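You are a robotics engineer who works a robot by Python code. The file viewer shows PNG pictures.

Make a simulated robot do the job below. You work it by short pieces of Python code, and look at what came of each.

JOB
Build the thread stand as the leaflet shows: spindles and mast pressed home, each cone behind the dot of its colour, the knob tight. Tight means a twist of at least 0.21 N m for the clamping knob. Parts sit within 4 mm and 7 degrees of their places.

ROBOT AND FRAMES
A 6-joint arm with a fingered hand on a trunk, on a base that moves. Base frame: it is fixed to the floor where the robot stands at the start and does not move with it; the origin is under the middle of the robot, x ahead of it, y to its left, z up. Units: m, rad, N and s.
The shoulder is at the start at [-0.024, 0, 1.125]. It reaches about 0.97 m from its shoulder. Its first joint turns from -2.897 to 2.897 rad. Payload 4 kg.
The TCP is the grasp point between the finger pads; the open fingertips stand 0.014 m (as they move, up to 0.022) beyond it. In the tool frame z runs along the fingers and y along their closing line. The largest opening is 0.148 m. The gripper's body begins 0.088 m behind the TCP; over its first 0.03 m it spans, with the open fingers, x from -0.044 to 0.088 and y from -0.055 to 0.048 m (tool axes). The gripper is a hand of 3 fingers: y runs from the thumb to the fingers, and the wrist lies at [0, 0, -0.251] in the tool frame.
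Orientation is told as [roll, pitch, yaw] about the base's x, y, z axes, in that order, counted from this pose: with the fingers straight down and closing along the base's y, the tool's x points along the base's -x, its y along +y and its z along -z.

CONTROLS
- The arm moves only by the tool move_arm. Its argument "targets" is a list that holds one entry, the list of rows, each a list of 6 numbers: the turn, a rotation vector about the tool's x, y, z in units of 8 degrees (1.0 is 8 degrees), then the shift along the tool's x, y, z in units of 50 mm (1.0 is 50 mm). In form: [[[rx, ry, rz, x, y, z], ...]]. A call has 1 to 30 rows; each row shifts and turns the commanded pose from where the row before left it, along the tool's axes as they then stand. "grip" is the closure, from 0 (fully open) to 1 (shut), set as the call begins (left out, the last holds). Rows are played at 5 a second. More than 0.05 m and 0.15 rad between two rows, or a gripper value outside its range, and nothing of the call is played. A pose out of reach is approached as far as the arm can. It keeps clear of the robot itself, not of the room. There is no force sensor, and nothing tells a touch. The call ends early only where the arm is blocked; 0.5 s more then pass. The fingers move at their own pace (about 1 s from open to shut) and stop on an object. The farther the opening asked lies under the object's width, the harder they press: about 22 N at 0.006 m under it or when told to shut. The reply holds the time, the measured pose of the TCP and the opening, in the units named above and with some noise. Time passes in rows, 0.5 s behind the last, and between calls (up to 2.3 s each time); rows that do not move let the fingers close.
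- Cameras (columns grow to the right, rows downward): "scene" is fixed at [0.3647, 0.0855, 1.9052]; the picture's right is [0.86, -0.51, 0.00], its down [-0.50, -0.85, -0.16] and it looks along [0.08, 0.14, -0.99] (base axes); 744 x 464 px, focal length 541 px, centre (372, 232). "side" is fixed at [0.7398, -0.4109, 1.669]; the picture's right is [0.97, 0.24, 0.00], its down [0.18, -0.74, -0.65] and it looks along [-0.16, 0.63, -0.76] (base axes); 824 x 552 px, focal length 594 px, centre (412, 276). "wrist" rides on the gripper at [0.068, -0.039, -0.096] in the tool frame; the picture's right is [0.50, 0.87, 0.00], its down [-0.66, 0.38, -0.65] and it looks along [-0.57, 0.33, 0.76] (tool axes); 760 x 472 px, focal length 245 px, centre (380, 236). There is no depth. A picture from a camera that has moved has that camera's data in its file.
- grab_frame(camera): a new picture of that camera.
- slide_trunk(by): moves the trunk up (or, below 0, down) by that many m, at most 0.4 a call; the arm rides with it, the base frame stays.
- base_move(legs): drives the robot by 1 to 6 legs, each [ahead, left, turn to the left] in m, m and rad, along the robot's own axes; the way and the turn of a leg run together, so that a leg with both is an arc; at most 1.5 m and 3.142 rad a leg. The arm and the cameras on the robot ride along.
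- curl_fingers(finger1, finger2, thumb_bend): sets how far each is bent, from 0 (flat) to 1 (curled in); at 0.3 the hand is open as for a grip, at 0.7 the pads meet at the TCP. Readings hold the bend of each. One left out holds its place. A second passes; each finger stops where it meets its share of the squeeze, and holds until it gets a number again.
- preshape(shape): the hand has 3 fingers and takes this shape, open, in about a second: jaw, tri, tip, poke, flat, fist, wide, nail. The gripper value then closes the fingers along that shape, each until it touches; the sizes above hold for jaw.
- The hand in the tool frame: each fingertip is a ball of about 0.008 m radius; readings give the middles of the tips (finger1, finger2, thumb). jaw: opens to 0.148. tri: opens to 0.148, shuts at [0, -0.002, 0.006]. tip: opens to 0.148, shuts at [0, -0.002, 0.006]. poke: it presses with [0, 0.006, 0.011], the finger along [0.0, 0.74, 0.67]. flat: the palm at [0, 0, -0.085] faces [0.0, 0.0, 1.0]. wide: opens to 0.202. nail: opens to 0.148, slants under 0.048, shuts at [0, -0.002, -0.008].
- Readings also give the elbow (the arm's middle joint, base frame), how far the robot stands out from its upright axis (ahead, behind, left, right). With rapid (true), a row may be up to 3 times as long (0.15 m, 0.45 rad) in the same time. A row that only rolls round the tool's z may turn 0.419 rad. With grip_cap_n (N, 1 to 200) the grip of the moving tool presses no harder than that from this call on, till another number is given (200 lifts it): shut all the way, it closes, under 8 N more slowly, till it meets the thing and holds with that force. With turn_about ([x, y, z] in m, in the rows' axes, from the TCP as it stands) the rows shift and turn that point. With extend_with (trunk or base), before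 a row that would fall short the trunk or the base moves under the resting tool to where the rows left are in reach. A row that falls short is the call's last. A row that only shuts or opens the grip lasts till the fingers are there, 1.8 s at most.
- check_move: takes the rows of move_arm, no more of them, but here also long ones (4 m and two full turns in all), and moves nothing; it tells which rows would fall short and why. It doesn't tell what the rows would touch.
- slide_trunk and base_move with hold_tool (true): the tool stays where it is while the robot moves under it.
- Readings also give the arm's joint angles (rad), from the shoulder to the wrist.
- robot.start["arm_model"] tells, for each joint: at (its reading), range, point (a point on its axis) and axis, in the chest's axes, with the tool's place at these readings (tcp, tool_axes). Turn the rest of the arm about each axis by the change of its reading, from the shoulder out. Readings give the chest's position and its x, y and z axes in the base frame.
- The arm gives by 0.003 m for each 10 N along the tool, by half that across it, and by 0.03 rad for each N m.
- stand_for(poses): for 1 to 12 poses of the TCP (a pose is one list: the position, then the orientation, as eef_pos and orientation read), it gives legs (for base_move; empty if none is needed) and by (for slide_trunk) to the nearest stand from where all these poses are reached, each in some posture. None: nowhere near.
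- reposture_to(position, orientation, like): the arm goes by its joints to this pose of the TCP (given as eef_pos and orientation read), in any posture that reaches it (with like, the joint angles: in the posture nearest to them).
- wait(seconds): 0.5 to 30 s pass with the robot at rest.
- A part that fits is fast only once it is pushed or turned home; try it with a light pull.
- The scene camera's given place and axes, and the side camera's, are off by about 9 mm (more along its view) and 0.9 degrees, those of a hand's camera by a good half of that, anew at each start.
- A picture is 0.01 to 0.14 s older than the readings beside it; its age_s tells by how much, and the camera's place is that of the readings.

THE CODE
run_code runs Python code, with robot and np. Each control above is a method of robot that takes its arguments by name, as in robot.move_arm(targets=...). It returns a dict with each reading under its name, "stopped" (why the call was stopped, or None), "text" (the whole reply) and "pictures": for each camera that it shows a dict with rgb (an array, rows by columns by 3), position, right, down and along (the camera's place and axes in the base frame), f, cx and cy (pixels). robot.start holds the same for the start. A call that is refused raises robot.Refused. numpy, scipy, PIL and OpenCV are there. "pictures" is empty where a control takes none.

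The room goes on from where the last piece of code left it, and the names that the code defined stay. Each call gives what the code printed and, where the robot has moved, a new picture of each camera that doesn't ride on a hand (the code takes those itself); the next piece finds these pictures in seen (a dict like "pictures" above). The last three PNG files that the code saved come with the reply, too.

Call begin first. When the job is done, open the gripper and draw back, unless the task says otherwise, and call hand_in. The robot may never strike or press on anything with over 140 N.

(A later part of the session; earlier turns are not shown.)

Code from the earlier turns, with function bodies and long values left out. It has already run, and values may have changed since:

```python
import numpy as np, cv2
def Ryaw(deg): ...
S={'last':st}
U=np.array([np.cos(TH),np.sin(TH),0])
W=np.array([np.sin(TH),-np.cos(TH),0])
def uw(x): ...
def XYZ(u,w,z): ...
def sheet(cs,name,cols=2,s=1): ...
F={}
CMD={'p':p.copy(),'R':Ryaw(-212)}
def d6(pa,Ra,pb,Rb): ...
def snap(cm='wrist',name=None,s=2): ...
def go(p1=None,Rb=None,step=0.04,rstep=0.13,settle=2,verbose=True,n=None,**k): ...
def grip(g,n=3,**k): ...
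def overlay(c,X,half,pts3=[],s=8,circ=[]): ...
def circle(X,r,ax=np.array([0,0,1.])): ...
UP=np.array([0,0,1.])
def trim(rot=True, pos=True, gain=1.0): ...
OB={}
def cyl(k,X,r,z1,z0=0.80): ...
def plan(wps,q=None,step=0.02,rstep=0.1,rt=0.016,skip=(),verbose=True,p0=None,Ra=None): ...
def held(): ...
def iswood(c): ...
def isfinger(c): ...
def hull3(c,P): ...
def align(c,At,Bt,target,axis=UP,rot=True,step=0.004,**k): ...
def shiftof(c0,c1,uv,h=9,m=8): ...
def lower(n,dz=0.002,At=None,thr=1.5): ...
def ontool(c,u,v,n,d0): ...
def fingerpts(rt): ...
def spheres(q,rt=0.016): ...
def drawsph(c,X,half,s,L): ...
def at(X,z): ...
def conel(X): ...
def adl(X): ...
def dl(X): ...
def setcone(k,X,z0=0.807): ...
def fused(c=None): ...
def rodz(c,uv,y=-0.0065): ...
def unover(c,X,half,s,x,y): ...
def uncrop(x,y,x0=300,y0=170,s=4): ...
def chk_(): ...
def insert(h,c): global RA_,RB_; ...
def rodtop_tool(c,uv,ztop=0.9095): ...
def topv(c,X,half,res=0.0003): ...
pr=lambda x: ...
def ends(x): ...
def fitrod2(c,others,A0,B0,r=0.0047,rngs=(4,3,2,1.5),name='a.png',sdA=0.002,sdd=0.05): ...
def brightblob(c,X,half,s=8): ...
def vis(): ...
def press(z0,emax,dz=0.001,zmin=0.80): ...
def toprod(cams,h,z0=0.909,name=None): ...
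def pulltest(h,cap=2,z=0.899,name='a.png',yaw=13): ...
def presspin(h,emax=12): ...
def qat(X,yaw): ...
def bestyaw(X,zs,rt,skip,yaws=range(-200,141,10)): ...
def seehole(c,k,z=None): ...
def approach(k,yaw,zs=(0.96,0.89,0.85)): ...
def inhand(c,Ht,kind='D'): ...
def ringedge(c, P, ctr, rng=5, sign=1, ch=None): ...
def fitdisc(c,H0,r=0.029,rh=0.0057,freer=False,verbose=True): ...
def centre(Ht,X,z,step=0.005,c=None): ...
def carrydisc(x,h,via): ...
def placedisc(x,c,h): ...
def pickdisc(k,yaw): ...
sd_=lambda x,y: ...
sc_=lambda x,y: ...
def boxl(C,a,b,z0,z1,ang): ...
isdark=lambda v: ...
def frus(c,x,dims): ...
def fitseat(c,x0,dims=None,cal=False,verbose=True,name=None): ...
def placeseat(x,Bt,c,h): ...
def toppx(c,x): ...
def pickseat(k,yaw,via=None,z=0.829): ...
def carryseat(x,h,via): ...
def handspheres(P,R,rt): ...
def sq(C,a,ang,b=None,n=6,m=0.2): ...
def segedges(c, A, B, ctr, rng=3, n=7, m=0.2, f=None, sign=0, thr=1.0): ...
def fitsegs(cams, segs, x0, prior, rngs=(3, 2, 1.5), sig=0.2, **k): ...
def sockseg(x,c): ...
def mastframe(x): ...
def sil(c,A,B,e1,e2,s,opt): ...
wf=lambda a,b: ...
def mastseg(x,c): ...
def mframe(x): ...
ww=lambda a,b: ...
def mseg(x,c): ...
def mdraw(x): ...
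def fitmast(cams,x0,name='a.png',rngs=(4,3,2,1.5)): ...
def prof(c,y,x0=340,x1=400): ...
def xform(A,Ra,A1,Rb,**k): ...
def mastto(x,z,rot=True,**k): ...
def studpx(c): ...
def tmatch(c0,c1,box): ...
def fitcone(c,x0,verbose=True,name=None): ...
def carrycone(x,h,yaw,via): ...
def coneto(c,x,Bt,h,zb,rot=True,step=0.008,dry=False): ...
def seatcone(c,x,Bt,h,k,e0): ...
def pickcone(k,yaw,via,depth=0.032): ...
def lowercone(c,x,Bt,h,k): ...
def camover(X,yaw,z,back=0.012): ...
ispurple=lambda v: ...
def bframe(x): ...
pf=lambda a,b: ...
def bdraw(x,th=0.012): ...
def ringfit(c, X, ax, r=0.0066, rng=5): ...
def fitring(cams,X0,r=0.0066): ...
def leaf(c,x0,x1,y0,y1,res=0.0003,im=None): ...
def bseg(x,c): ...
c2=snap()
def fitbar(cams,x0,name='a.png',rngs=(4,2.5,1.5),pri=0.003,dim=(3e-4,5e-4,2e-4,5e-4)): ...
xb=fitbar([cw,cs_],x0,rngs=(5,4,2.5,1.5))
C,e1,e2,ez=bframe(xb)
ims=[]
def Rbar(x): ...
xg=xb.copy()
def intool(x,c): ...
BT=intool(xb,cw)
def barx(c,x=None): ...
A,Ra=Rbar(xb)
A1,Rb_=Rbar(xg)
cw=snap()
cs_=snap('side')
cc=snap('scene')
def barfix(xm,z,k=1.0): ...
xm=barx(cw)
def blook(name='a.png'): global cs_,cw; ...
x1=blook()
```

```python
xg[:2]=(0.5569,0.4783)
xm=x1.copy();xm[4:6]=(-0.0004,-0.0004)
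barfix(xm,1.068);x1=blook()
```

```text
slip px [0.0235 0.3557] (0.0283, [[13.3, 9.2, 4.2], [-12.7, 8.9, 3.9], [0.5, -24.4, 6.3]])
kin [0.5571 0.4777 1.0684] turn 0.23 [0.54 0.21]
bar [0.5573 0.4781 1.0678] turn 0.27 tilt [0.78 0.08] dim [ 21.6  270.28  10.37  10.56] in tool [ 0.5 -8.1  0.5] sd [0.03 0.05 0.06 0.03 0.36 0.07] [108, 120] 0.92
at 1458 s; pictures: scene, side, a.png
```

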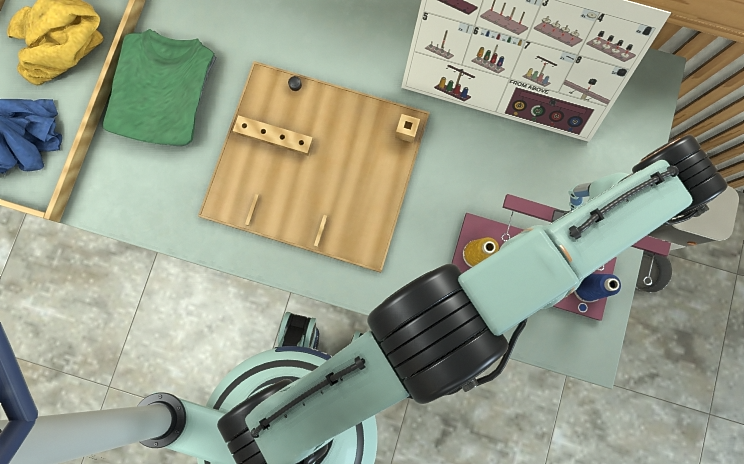

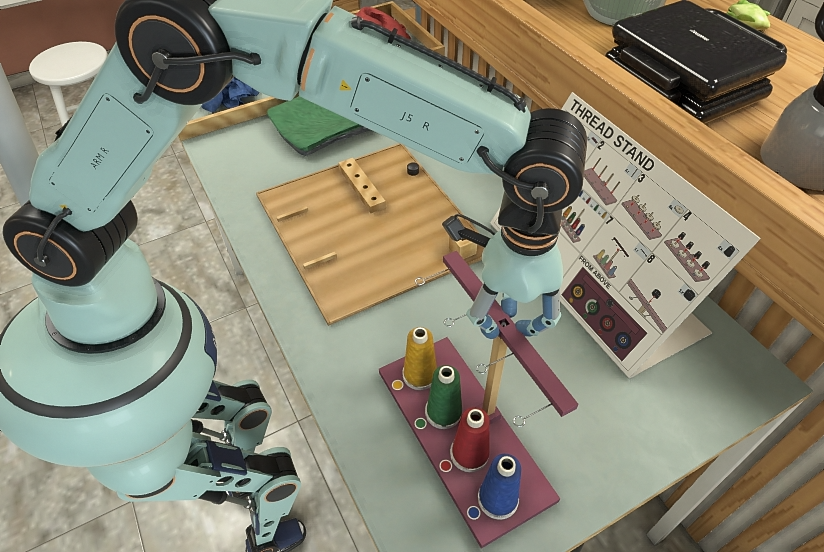

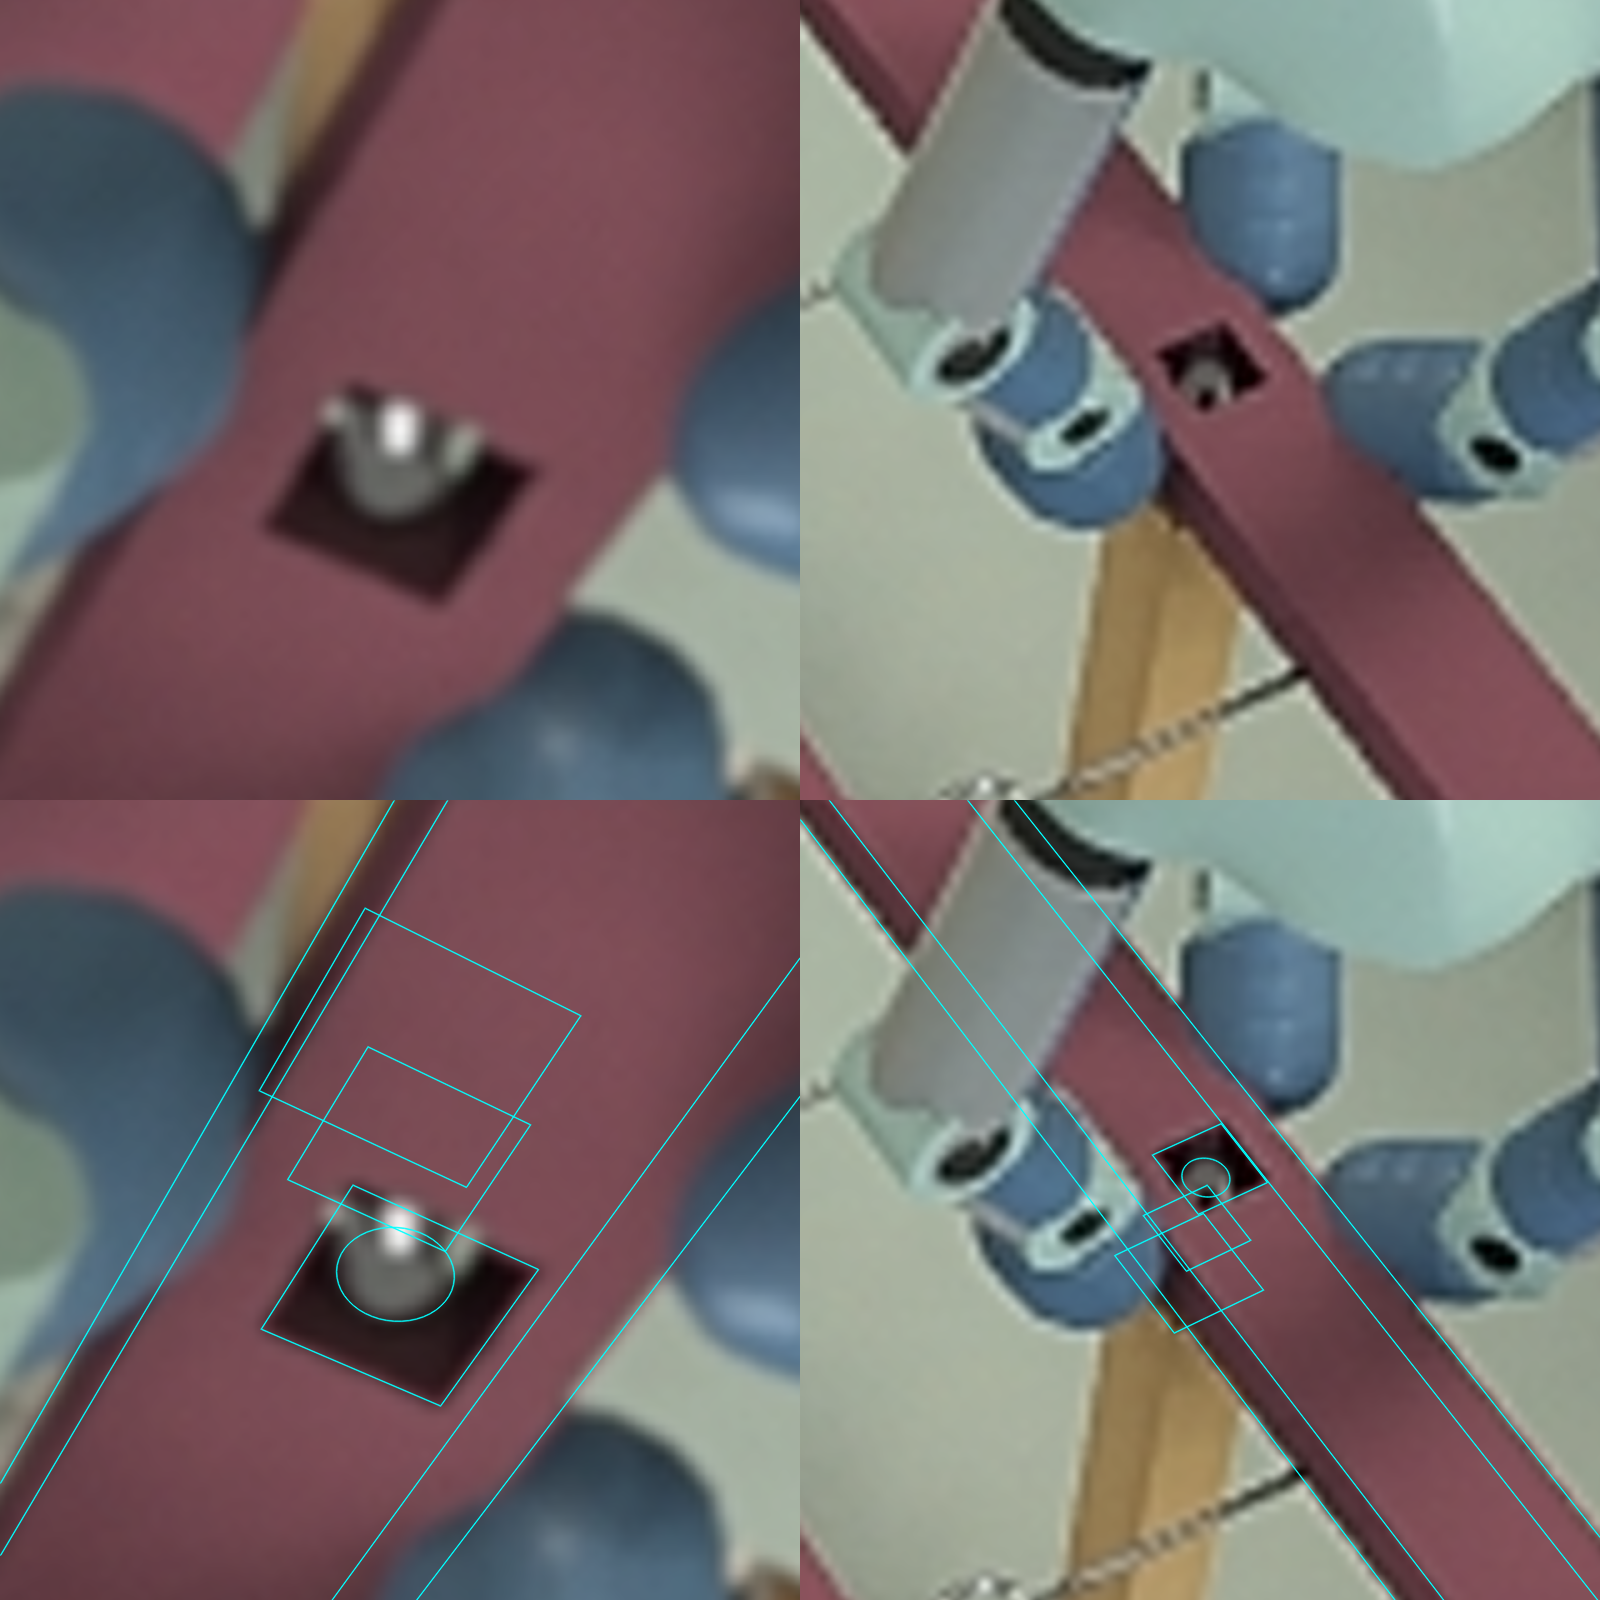

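```python
go(CMD['p']-U*0.0005,verbose=False);c0_=snap();e0=d6(*c0_['tool'],CMD['p'],CMD['R'])
for i in range(8):
    go(CMD['p']-UP*0.0015,step=0.005,verbose=False);c=snap();sl=tmatch(c0_,c,(385,80,460,150));sr=tmatch(c0_,c,(275,305,320,345))
    print(np.round(barx(c)[:3],4),np.round(d6(*c['tool'],CMD['p'],CMD['R'])-e0,1),np.round(sl,2),np.round(sr,2),held())
    if abs(S['last']['opening']-0.0283)>0.0006 or (d6(*c['tool'],CMD['p'],CMD['R'])-e0)[2]>1.3 or np.abs(sr).max()>2: break
x1=blook()
```

```text
[0.5574 0.478  1.0679] [ 0.3 -0.   0.8 -0.   0.   0. ] [-0.11 -0.15] [0.05 0.07] (0.0283, [[13.3, 9.2, 4.2], [-12.7, 8.9, 3.9], [0.5, -24.4, 6.3]])
[0.557  0.4777 1.0651] [-0.2 -0.2 -0.5  0.  -0.   0. ] [-0.15 -0.2 ] [0.02 0.13] (0.0283, [[14.0, 8.8, 3.4], [-12.7, 8.9, 3.9], [0.5, -24.4, 6.3]])
[0.5569 0.4779 1.0642] [-0.2 -0.   0.1  0.   0.   0. ] [-0.14 -0.17] [0.   0.24] (0.0283, [[14.0, 8.8, 3.4], [-12.7, 8.9, 3.9], [0.5, -24.4, 6.3]])
[0.5574 0.478  1.0628] [ 0.3  0.   0.2 -0.   0.   0.1] [-0.06 -0.05] [-0.02  0.32] (0.0283, [[14.0, 8.8, 3.4], [-12.7, 8.9, 3.9], [0.5, -24.4, 6.3]])
[0.5573 0.4778 1.0608] [ 0.2 -0.2 -0.4  0.  -0.   0.1] [-0.05 -0.03] [-0.02  0.4 ] (0.0283, [[14.0, 8.8, 3.4], [-12.7, 8.9, 3.9], [0.5, -24.4, 6.3]])
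[0.5566 0.4779 1.0588] [-0.6 -0.1 -0.8 -0.   0.  -0. ] [0.01 0.1 ] [-0.3   0.54] (0.0283, [[14.0, 8.8, 3.4], [-12.7, 8.9, 3.9], [0.5, -24.4, 6.3]])
[0.5567 0.4783 1.0578] [-0.4  0.3 -0.3 -0.   0.  -0. ] [-0.02  0.06] [-0.28  0.55] (0.0283, [[14.0, 8.8, 3.4], [-12.7, 8.9, 3.9], [0.5, -24.4, 6.3]])
[0.5568 0.4785 1.0575] [-0.3  0.5  0.9 -0.1  0.  -0. ] [-0.28  0.53] [-0.29  0.57] (0.0283, [[14.0, 8.8, 3.4], [-12.7, 8.9, 3.9], [0.5, -24.4, 6.3]])
slip px [99. 99.] (0.0283, [[14.0, 8.8, 3.4], [-12.7, 8.9, 3.9], [0.5, -24.4, 6.3]])
kin [0.5568 0.4785 1.0575] turn 0.26 [0.49 0.12]
bar [0.5571 0.4791 1.0569] turn 0.28 tilt [1.09 0.21] dim [ 21.7  272.21  10.97  10.31] in tool [ 0.2 -8.   0.5] sd [0.03 0.05 0.07 0.02 0.38 0.06] [109, 118] 1.11
at 1464 s; pictures: scene, side, a.png
```

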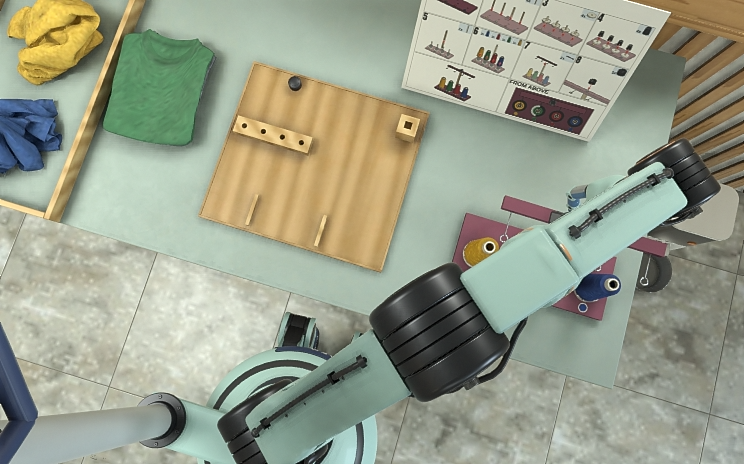

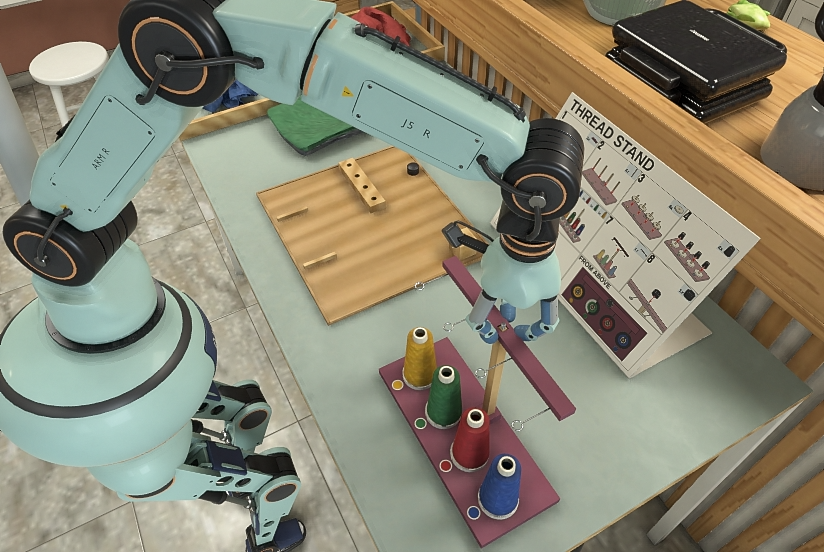

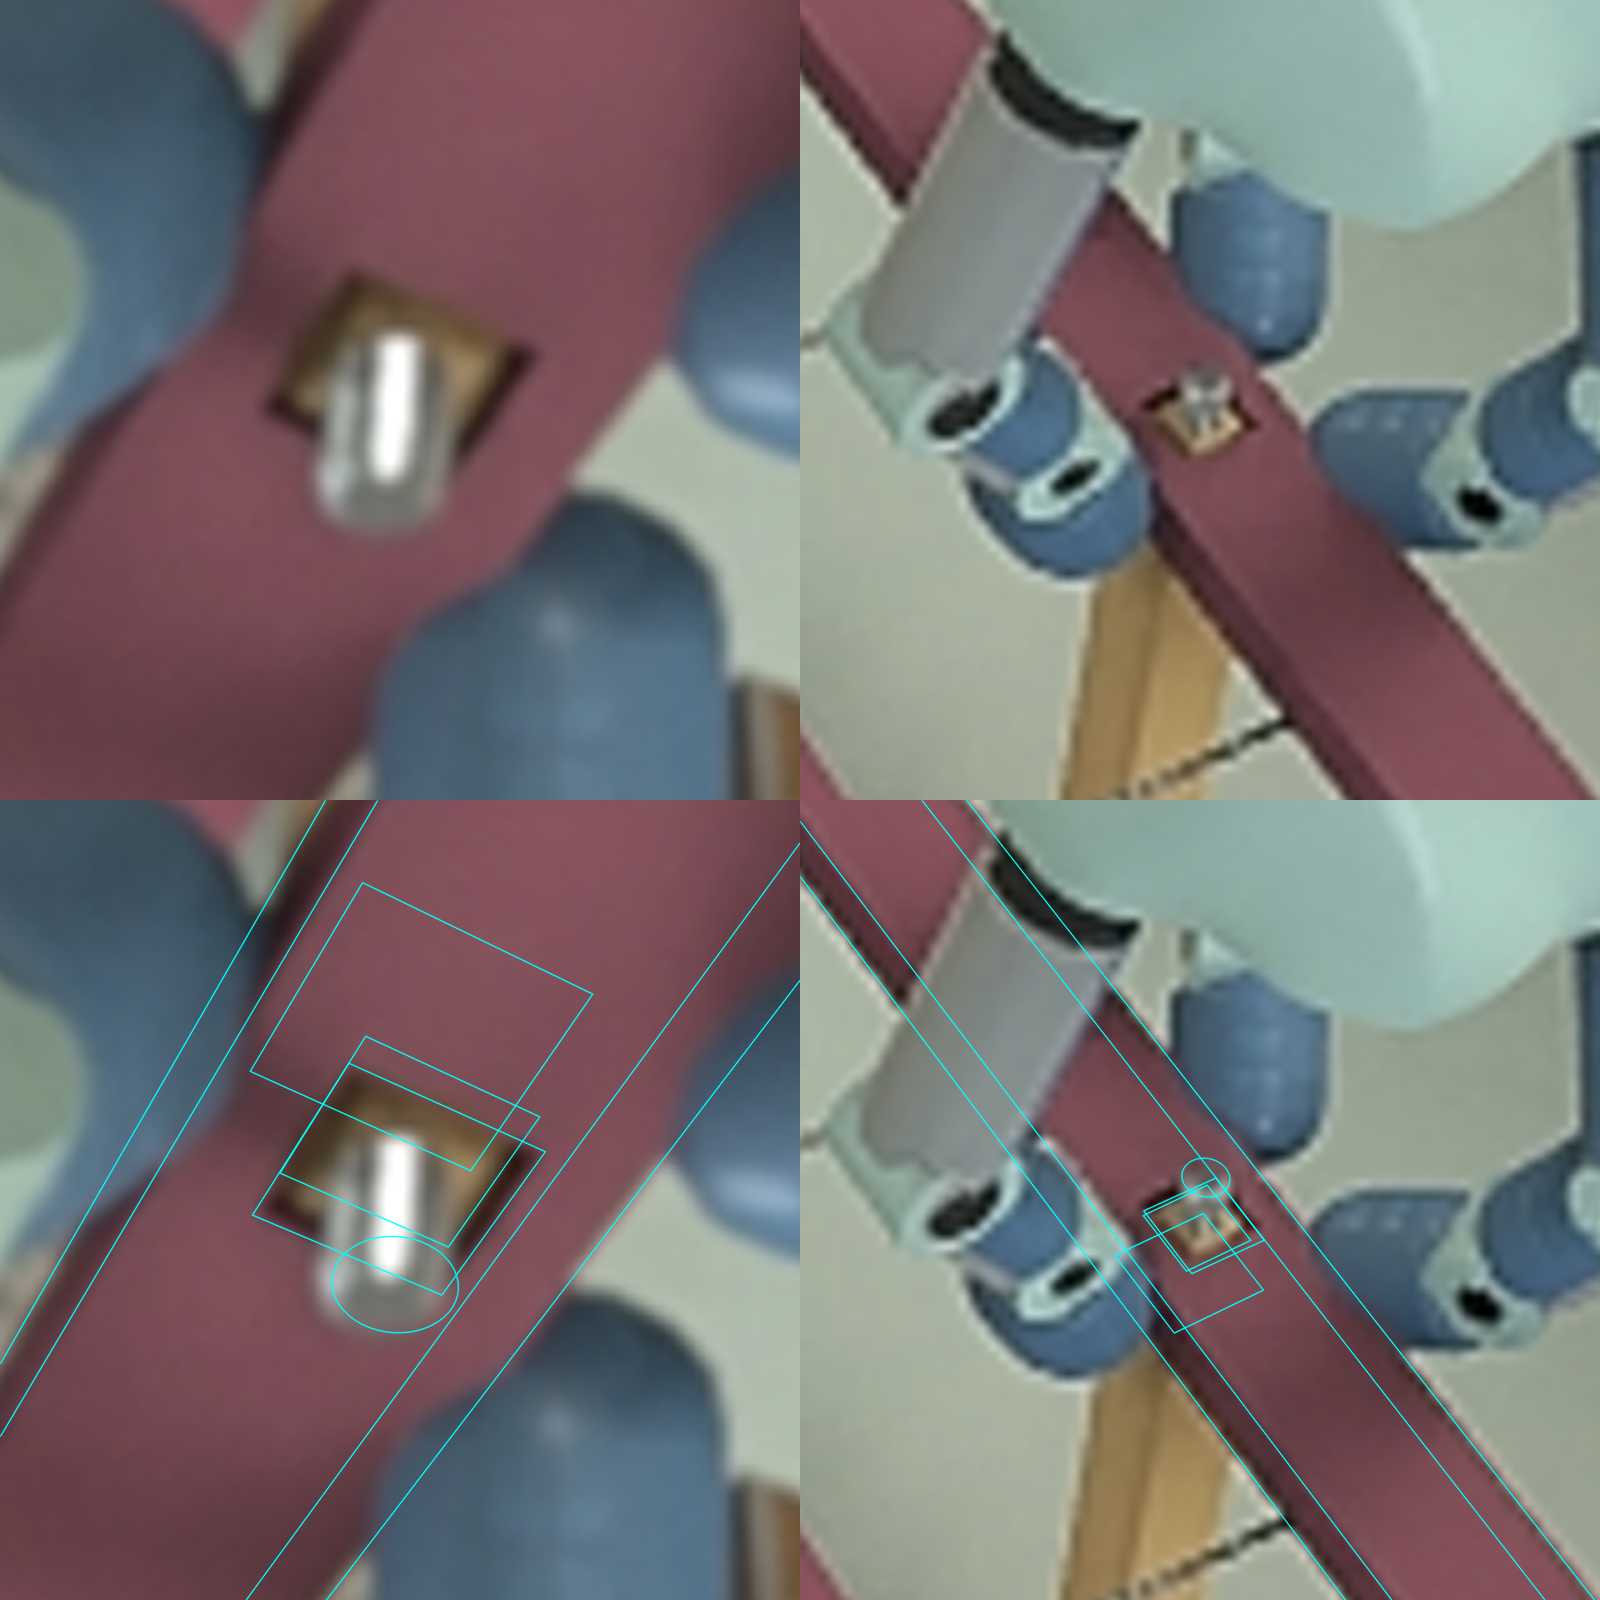

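```python
c1_=cw;s0_=cs_
for i in range(3):
    go(CMD['p']-UP*0.001,step=0.005,verbose=False);c=snap();s_=snap('side')
    print(np.round(barx(c)[:3],4),np.round(d6(*c['tool'],CMD['p'],CMD['R'])-e0,1),'ring',np.round(tmatch(c1_,c,(258,50,300,100)),2),'stud',np.round(tmatch(c1_,c,(360,218,374,238)),2),'sideend',np.round(tmatch(s0_,s_,(552,400,582,425)),2),held())
x1=blook()
```

```text
[0.5569 0.4774 1.0568] [-0.3 -0.5  1.2 -0.  -0.   0. ] ring [-0.15  0.1 ] stud [0.03 0.2 ] sideend [-0.04  0.03] (0.0286, [[13.1, 9.2, 4.2], [-13.8, 9.7, 3.0], [0.5, -24.4, 6.3]])
[0.5568 0.4774 1.0568] [-0.3 -0.6  2.2 -0.  -0.   0. ] ring [-0.19  0.21] stud [0.02 0.34] sideend [-0.04 -0.01] (0.0286, [[13.1, 9.2, 4.2], [-13.8, 9.7, 3.0], [0.5, -24.4, 6.3]])
[0.5569 0.4774 1.0566] [-0.2 -0.5  3.  -0.1  0.   0. ] ring [-0.58  0.35] stud [-0.06  1.01] sideend [-0.05 -0.02] (0.0287, [[12.3, 9.1, 2.7], [-13.8, 9.7, 3.0], [0.5, -24.4, 6.3]])
slip px [99. 99.] (0.0287, [[12.3, 9.1, 2.7], [-13.8, 9.7, 3.0], [0.5, -24.4, 6.3]])
kin [0.5569 0.4774 1.0566] turn 0.24 [0.49 0.13]
bar [0.5574 0.4786 1.056 ] turn 0.28 tilt [1.23 0.11] dim [ 21.89 272.77  11.06  10.23] in tool [-0.3 -7.8  0.5] sd [0.03 0.05 0.07 0.02 0.39 0.06] [108, 116] 1.16
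at 1466 s; pictures: scene, side, a.png
```

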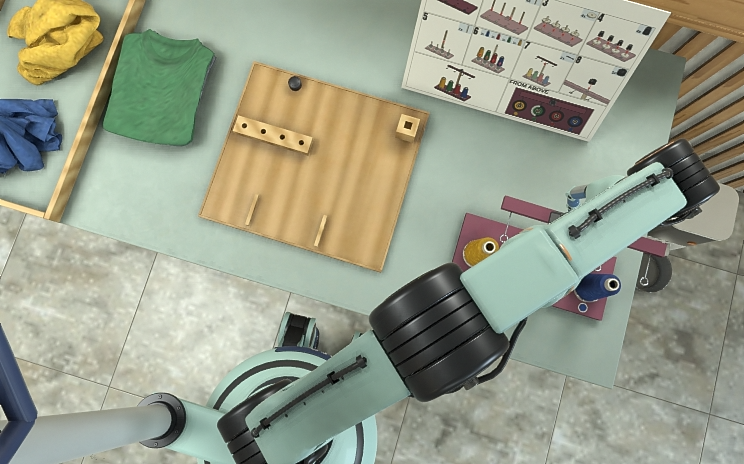

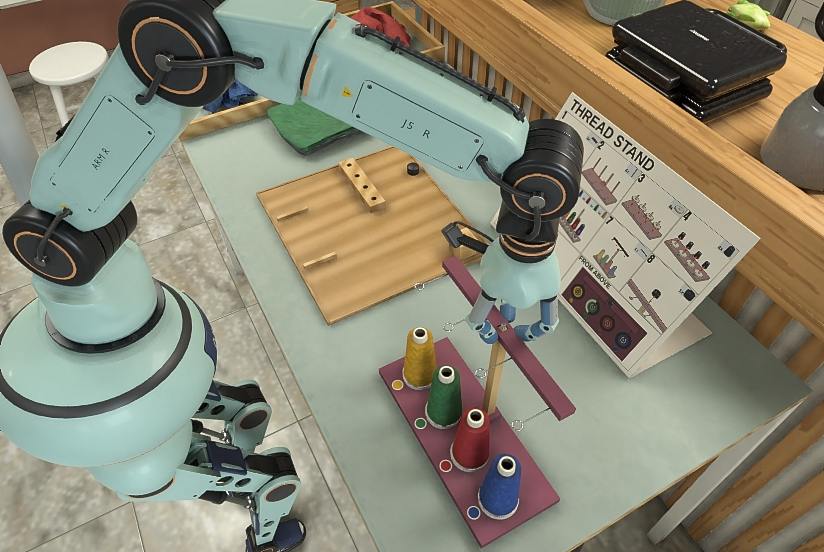

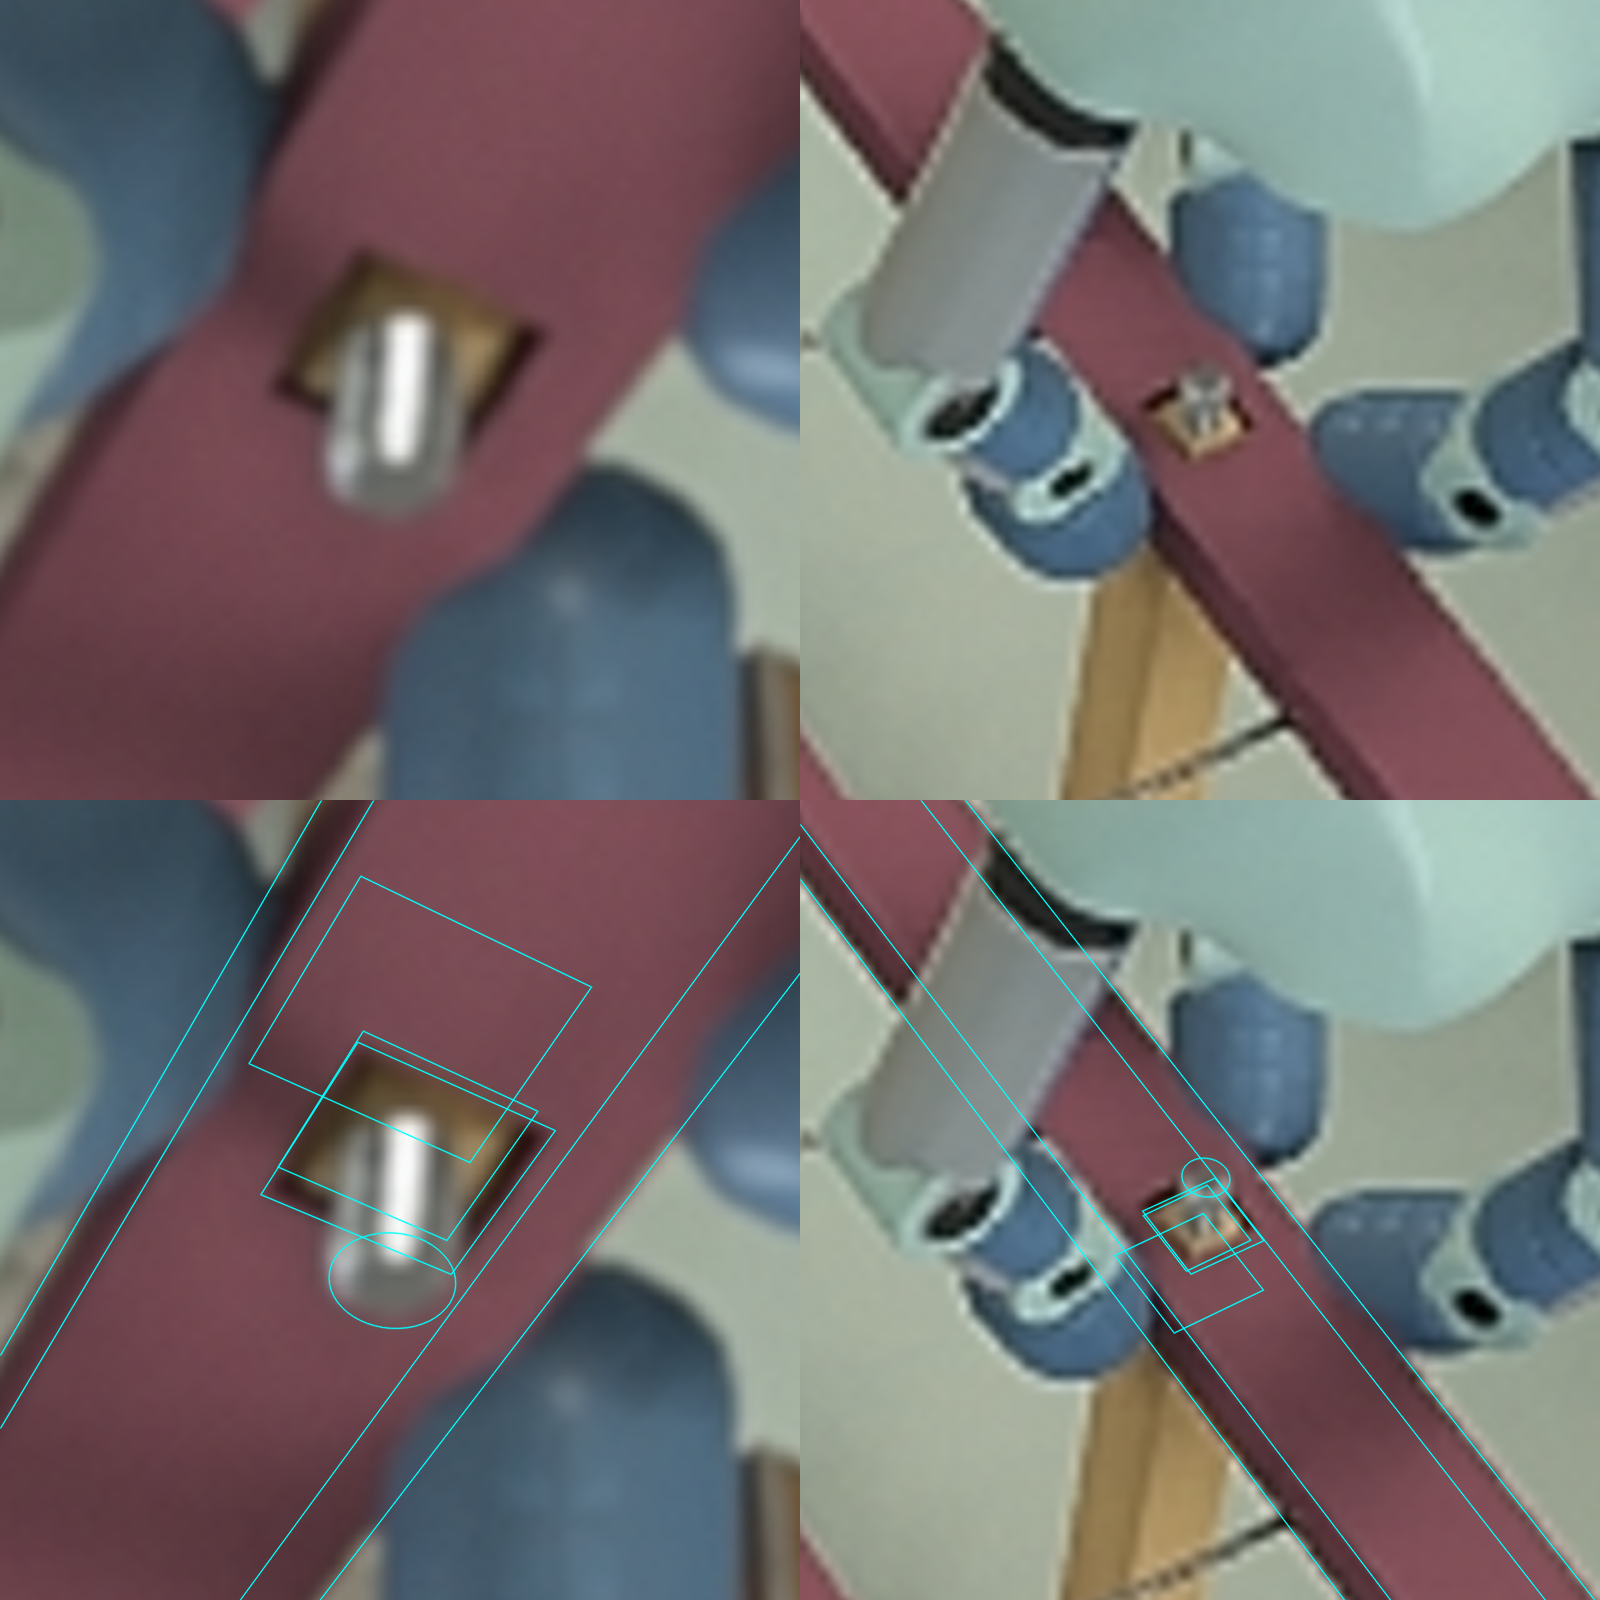

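```python
go(CMD['p']+UP*0.0025,step=0.005)
grip(0.68,n=5)
go(CMD['p']+UP*0.03,step=0.006)
go(CMD['p']+UP*0.03,step=0.015)
cw=snap();cs_=snap('side')
x0=x1.copy();x0[6:]=(0.0215,0.270,0.0103,0.0105)
xbar=fitbar([cw,cs_],x0,rngs=(3,2,1.5),dim=(1e-4,3e-4,1e-4,3e-4))
```

```text
at [0.5647 0.4783 1.0565] err [-2.9 -0.2 -0.5] [ 0.14 -0.31 -0.48] open 0.0287
grip 0.68 open 0.0473 bend [0.58, 0.58, 0.57] tips [[26.9, 14.3, 5.0], [-26.4, 14.9, 5.9], [0.0, -32.1, 6.6]]
at [0.5649 0.4783 1.0854] err [-2.8 -0.3 -1.6] [ 0.22 -0.27 -0.47] open 0.0473
at [0.5649 0.4789 1.1153] err [-2.8  0.4 -1.8] [ 0.15 -0.29 -0.47] open 0.0473
bar [0.5562 0.4781 1.0578] turn 0.41 tilt [0.04 0.44] dim [ 21.35 269.59  10.81  10.81] in tool [ 0.5 -7.4 57.7] sd [0.03 0.06 0.09 0.04 0.85 0.08] [72, 124] 1.12
at 1471 s; pictures: scene, side, a.png
```

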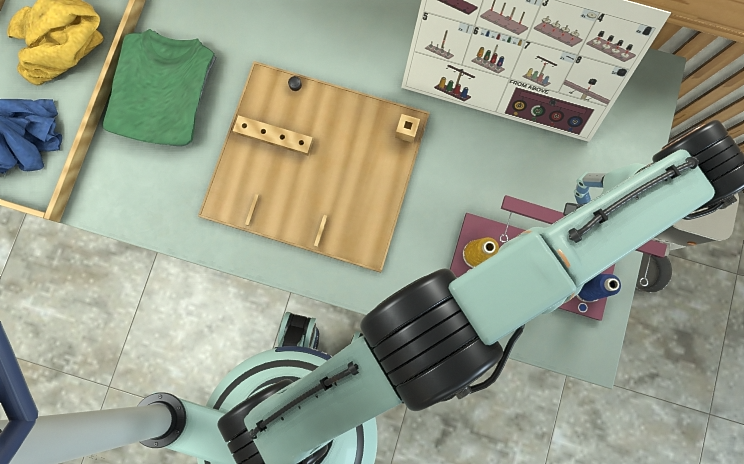

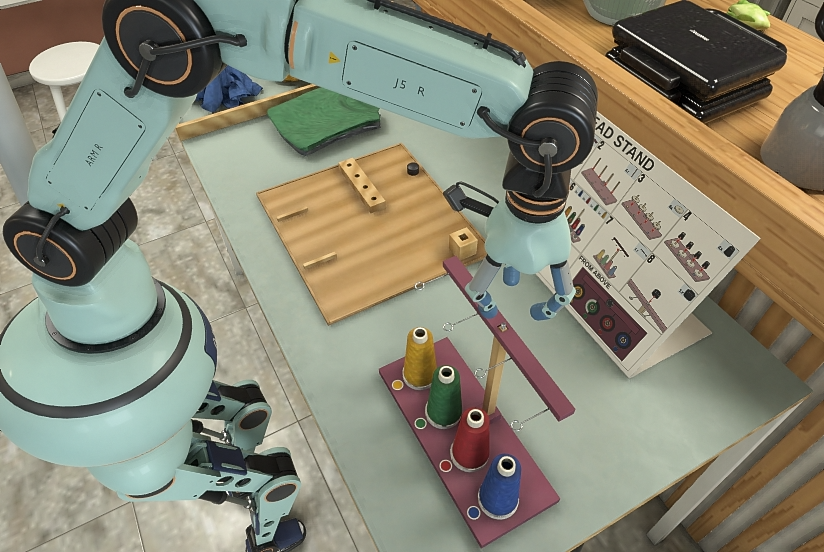

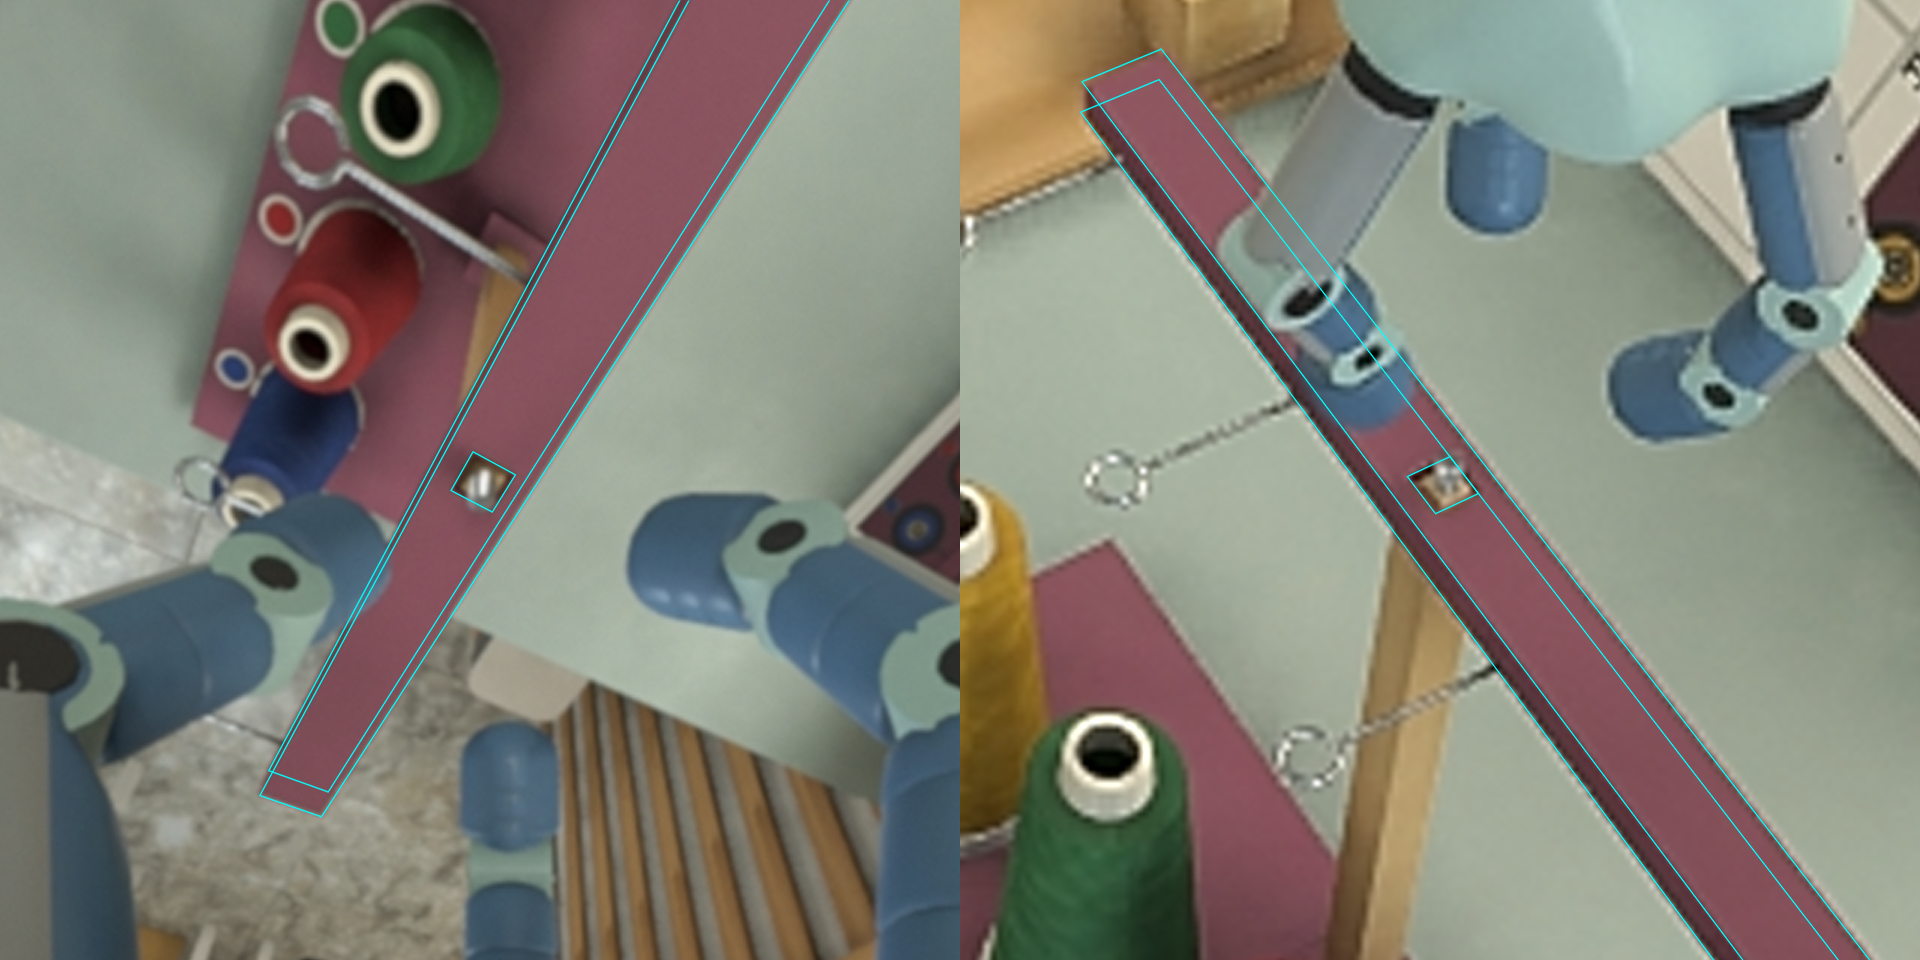

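```python
print(OB['knob'],OB['mast'])
SV=[cw]
for y in (20,-110,-190):
    plan([(XYZ(0.557,0.478,1.105),Ryaw(y))],rt=0.033)
    q,e=qat(XYZ(0.557,0.478,1.105),y);print(y,q,e)
```

```text
(array([0.4735, 0.5919]), 0.015, 0.8, 0.83) (array([0.7334, 0.0301]), 0.0098, 0.8, 1.067)
[0.557 0.478 1.105] q [ 0.75  0.47  1.3   0.09  1.28 -1.95] ikerr 0.0 dq 0.11 [(('f2', 'mast'), 32), (('f0', 'mast'), 32), (('f1', 'mast'), 32)]
20 [ 0.7529  0.4668  0.      1.3036  0.0946  1.2755 -1.9515] 4.304510618700731e-08
[0.557 0.478 1.105] q [0.75 0.47 1.3  0.09 1.28 0.32] ikerr 0.0 dq 0.1 [(('f2', 'mast'), 32), (('f1', 'mast'), 32), (('f0', 'mast'), 32)]
-110 [0.7531 0.4672 0.     1.3029 0.0946 1.2758 0.3173] 4.341309261988036e-08
[0.557 0.478 1.105] q [0.75 0.47 1.3  0.09 1.28 1.71] ikerr 0.0 dq 0.1 [(('f2', 'mast'), 32), (('f1', 'mast'), 32), (('f0', 'mast'), 32)]
-190 [0.7533 0.4669 0.     1.3034 0.0947 1.2756 1.7133] 4.312597523106238e-08
at 1471 s; pictures: none, as the robot has not moved
```

```python
for i,s in enumerate(np.arange(-0.126,0.127,0.018)): cyl(f'bar{i}',F['M']+W*s,0.014,1.0575,1.046)
trim();go(XYZ(0.557,0.478,1.10),Ryaw(-48),step=0.01);trim(gain=0.8)
plan([(XYZ(0.557,0.478,1.10),Ryaw(y)) for y in(0,60,0,-60,-120,-180,-240)],rt=0.033)
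SV=[]
for ys in ((0,60),(-30,),(-120,),(-210,)):
    for y in ys: go(XYZ(0.557,0.478,1.10),Ryaw(y),rstep=0.14)
    SV.append(snap())
sheet([overlay(c,F['M'],24,[],s=10) for c in SV]+[overlay(c,F['M'],24,[circle(F['M'],0.003),sq(at(F['M'],1.057),0.0103,0.0137)],s=10) for c in SV],'a.png',cols=4)
```

```text
at [0.5568 0.4782 1.1007] err [-0.2  0.2  0.7] [0.05 0.03 0.41] open 0.0473
[0.557 0.478 1.1  ] q [ 0.75  0.47  1.31  0.09  1.26 -1.6 ] ikerr 0.0 dq 0.09 [(('f1', 'mast'), 28), (('f2', 'mast'), 28), (('f0', 'mast'), 28)]
[0.557 0.478 1.1  ] q [ 0.75  0.47  1.31  0.09  1.26 -2.65] ikerr 0.0 dq 0.1 [(('f2', 'mast'), 28), (('f1', 'mast'), 28), (('f0', 'mast'), 28)]
[0.557 0.478 1.1  ] q [ 0.75  0.47  1.31  0.09  1.26 -1.6 ] ikerr 0.0 dq 0.1 [(('f2', 'mast'), 28), (('f0', 'mast'), 28), (('f1', 'mast'), 28)]
[0.557 0.478 1.1  ] q [ 0.75  0.47  1.31  0.09  1.26 -0.56] ikerr 0.0 dq 0.1 [(('f2', 'mast'), 28), (('f1', 'mast'), 28), (('f0', 'mast'), 28)]
[0.557 0.478 1.1  ] q [0.75 0.47 1.31 0.09 1.26 0.49] ikerr 0.0 dq 0.1 [(('f1', 'mast'), 28), (('f2', 'mast'), 28), (('f0', 'mast'), 28)]
[0.557 0.478 1.1  ] q [0.75 0.47 1.31 0.09 1.26 1.54] ikerr 0.0 dq 0.1 [(('f1', 'mast'), 28), (('f0', 'mast'), 28), (('f2', 'mast'), 28)]
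[0.557 0.478 1.1  ] q [0.75 0.47 1.31 0.09 1.26 2.59] ikerr 0.0 dq 0.1 [(('f0', 'mast'), 28), (('f1', 'mast'), 28), (('f2', 'mast'), 28)]
at [0.557  0.4777 1.0994] err [ 0.  -0.3 -0.6] [-0.21  0.09 -0.02] open 0.0473
at [0.5576 0.4781 1.0999] err [ 0.6  0.1 -0.1] [ 0.01  0.19 -0.09] open 0.0473
at [0.5572 0.4785 1.0997] err [ 0.2  0.5 -0.3] [ 0.   -0.09 -0.02] open 0.0473
at [0.5573 0.4781 1.1   ] err [ 0.3  0.1 -0. ] [ 0.01  0.05 -0.32] open 0.0473
at [0.5569 0.4784 1.1   ] err [-0.1  0.4 -0. ] [-0.02  0.02  0.05] open 0.0473
at 1484 s; pictures: scene, side, a.png
```

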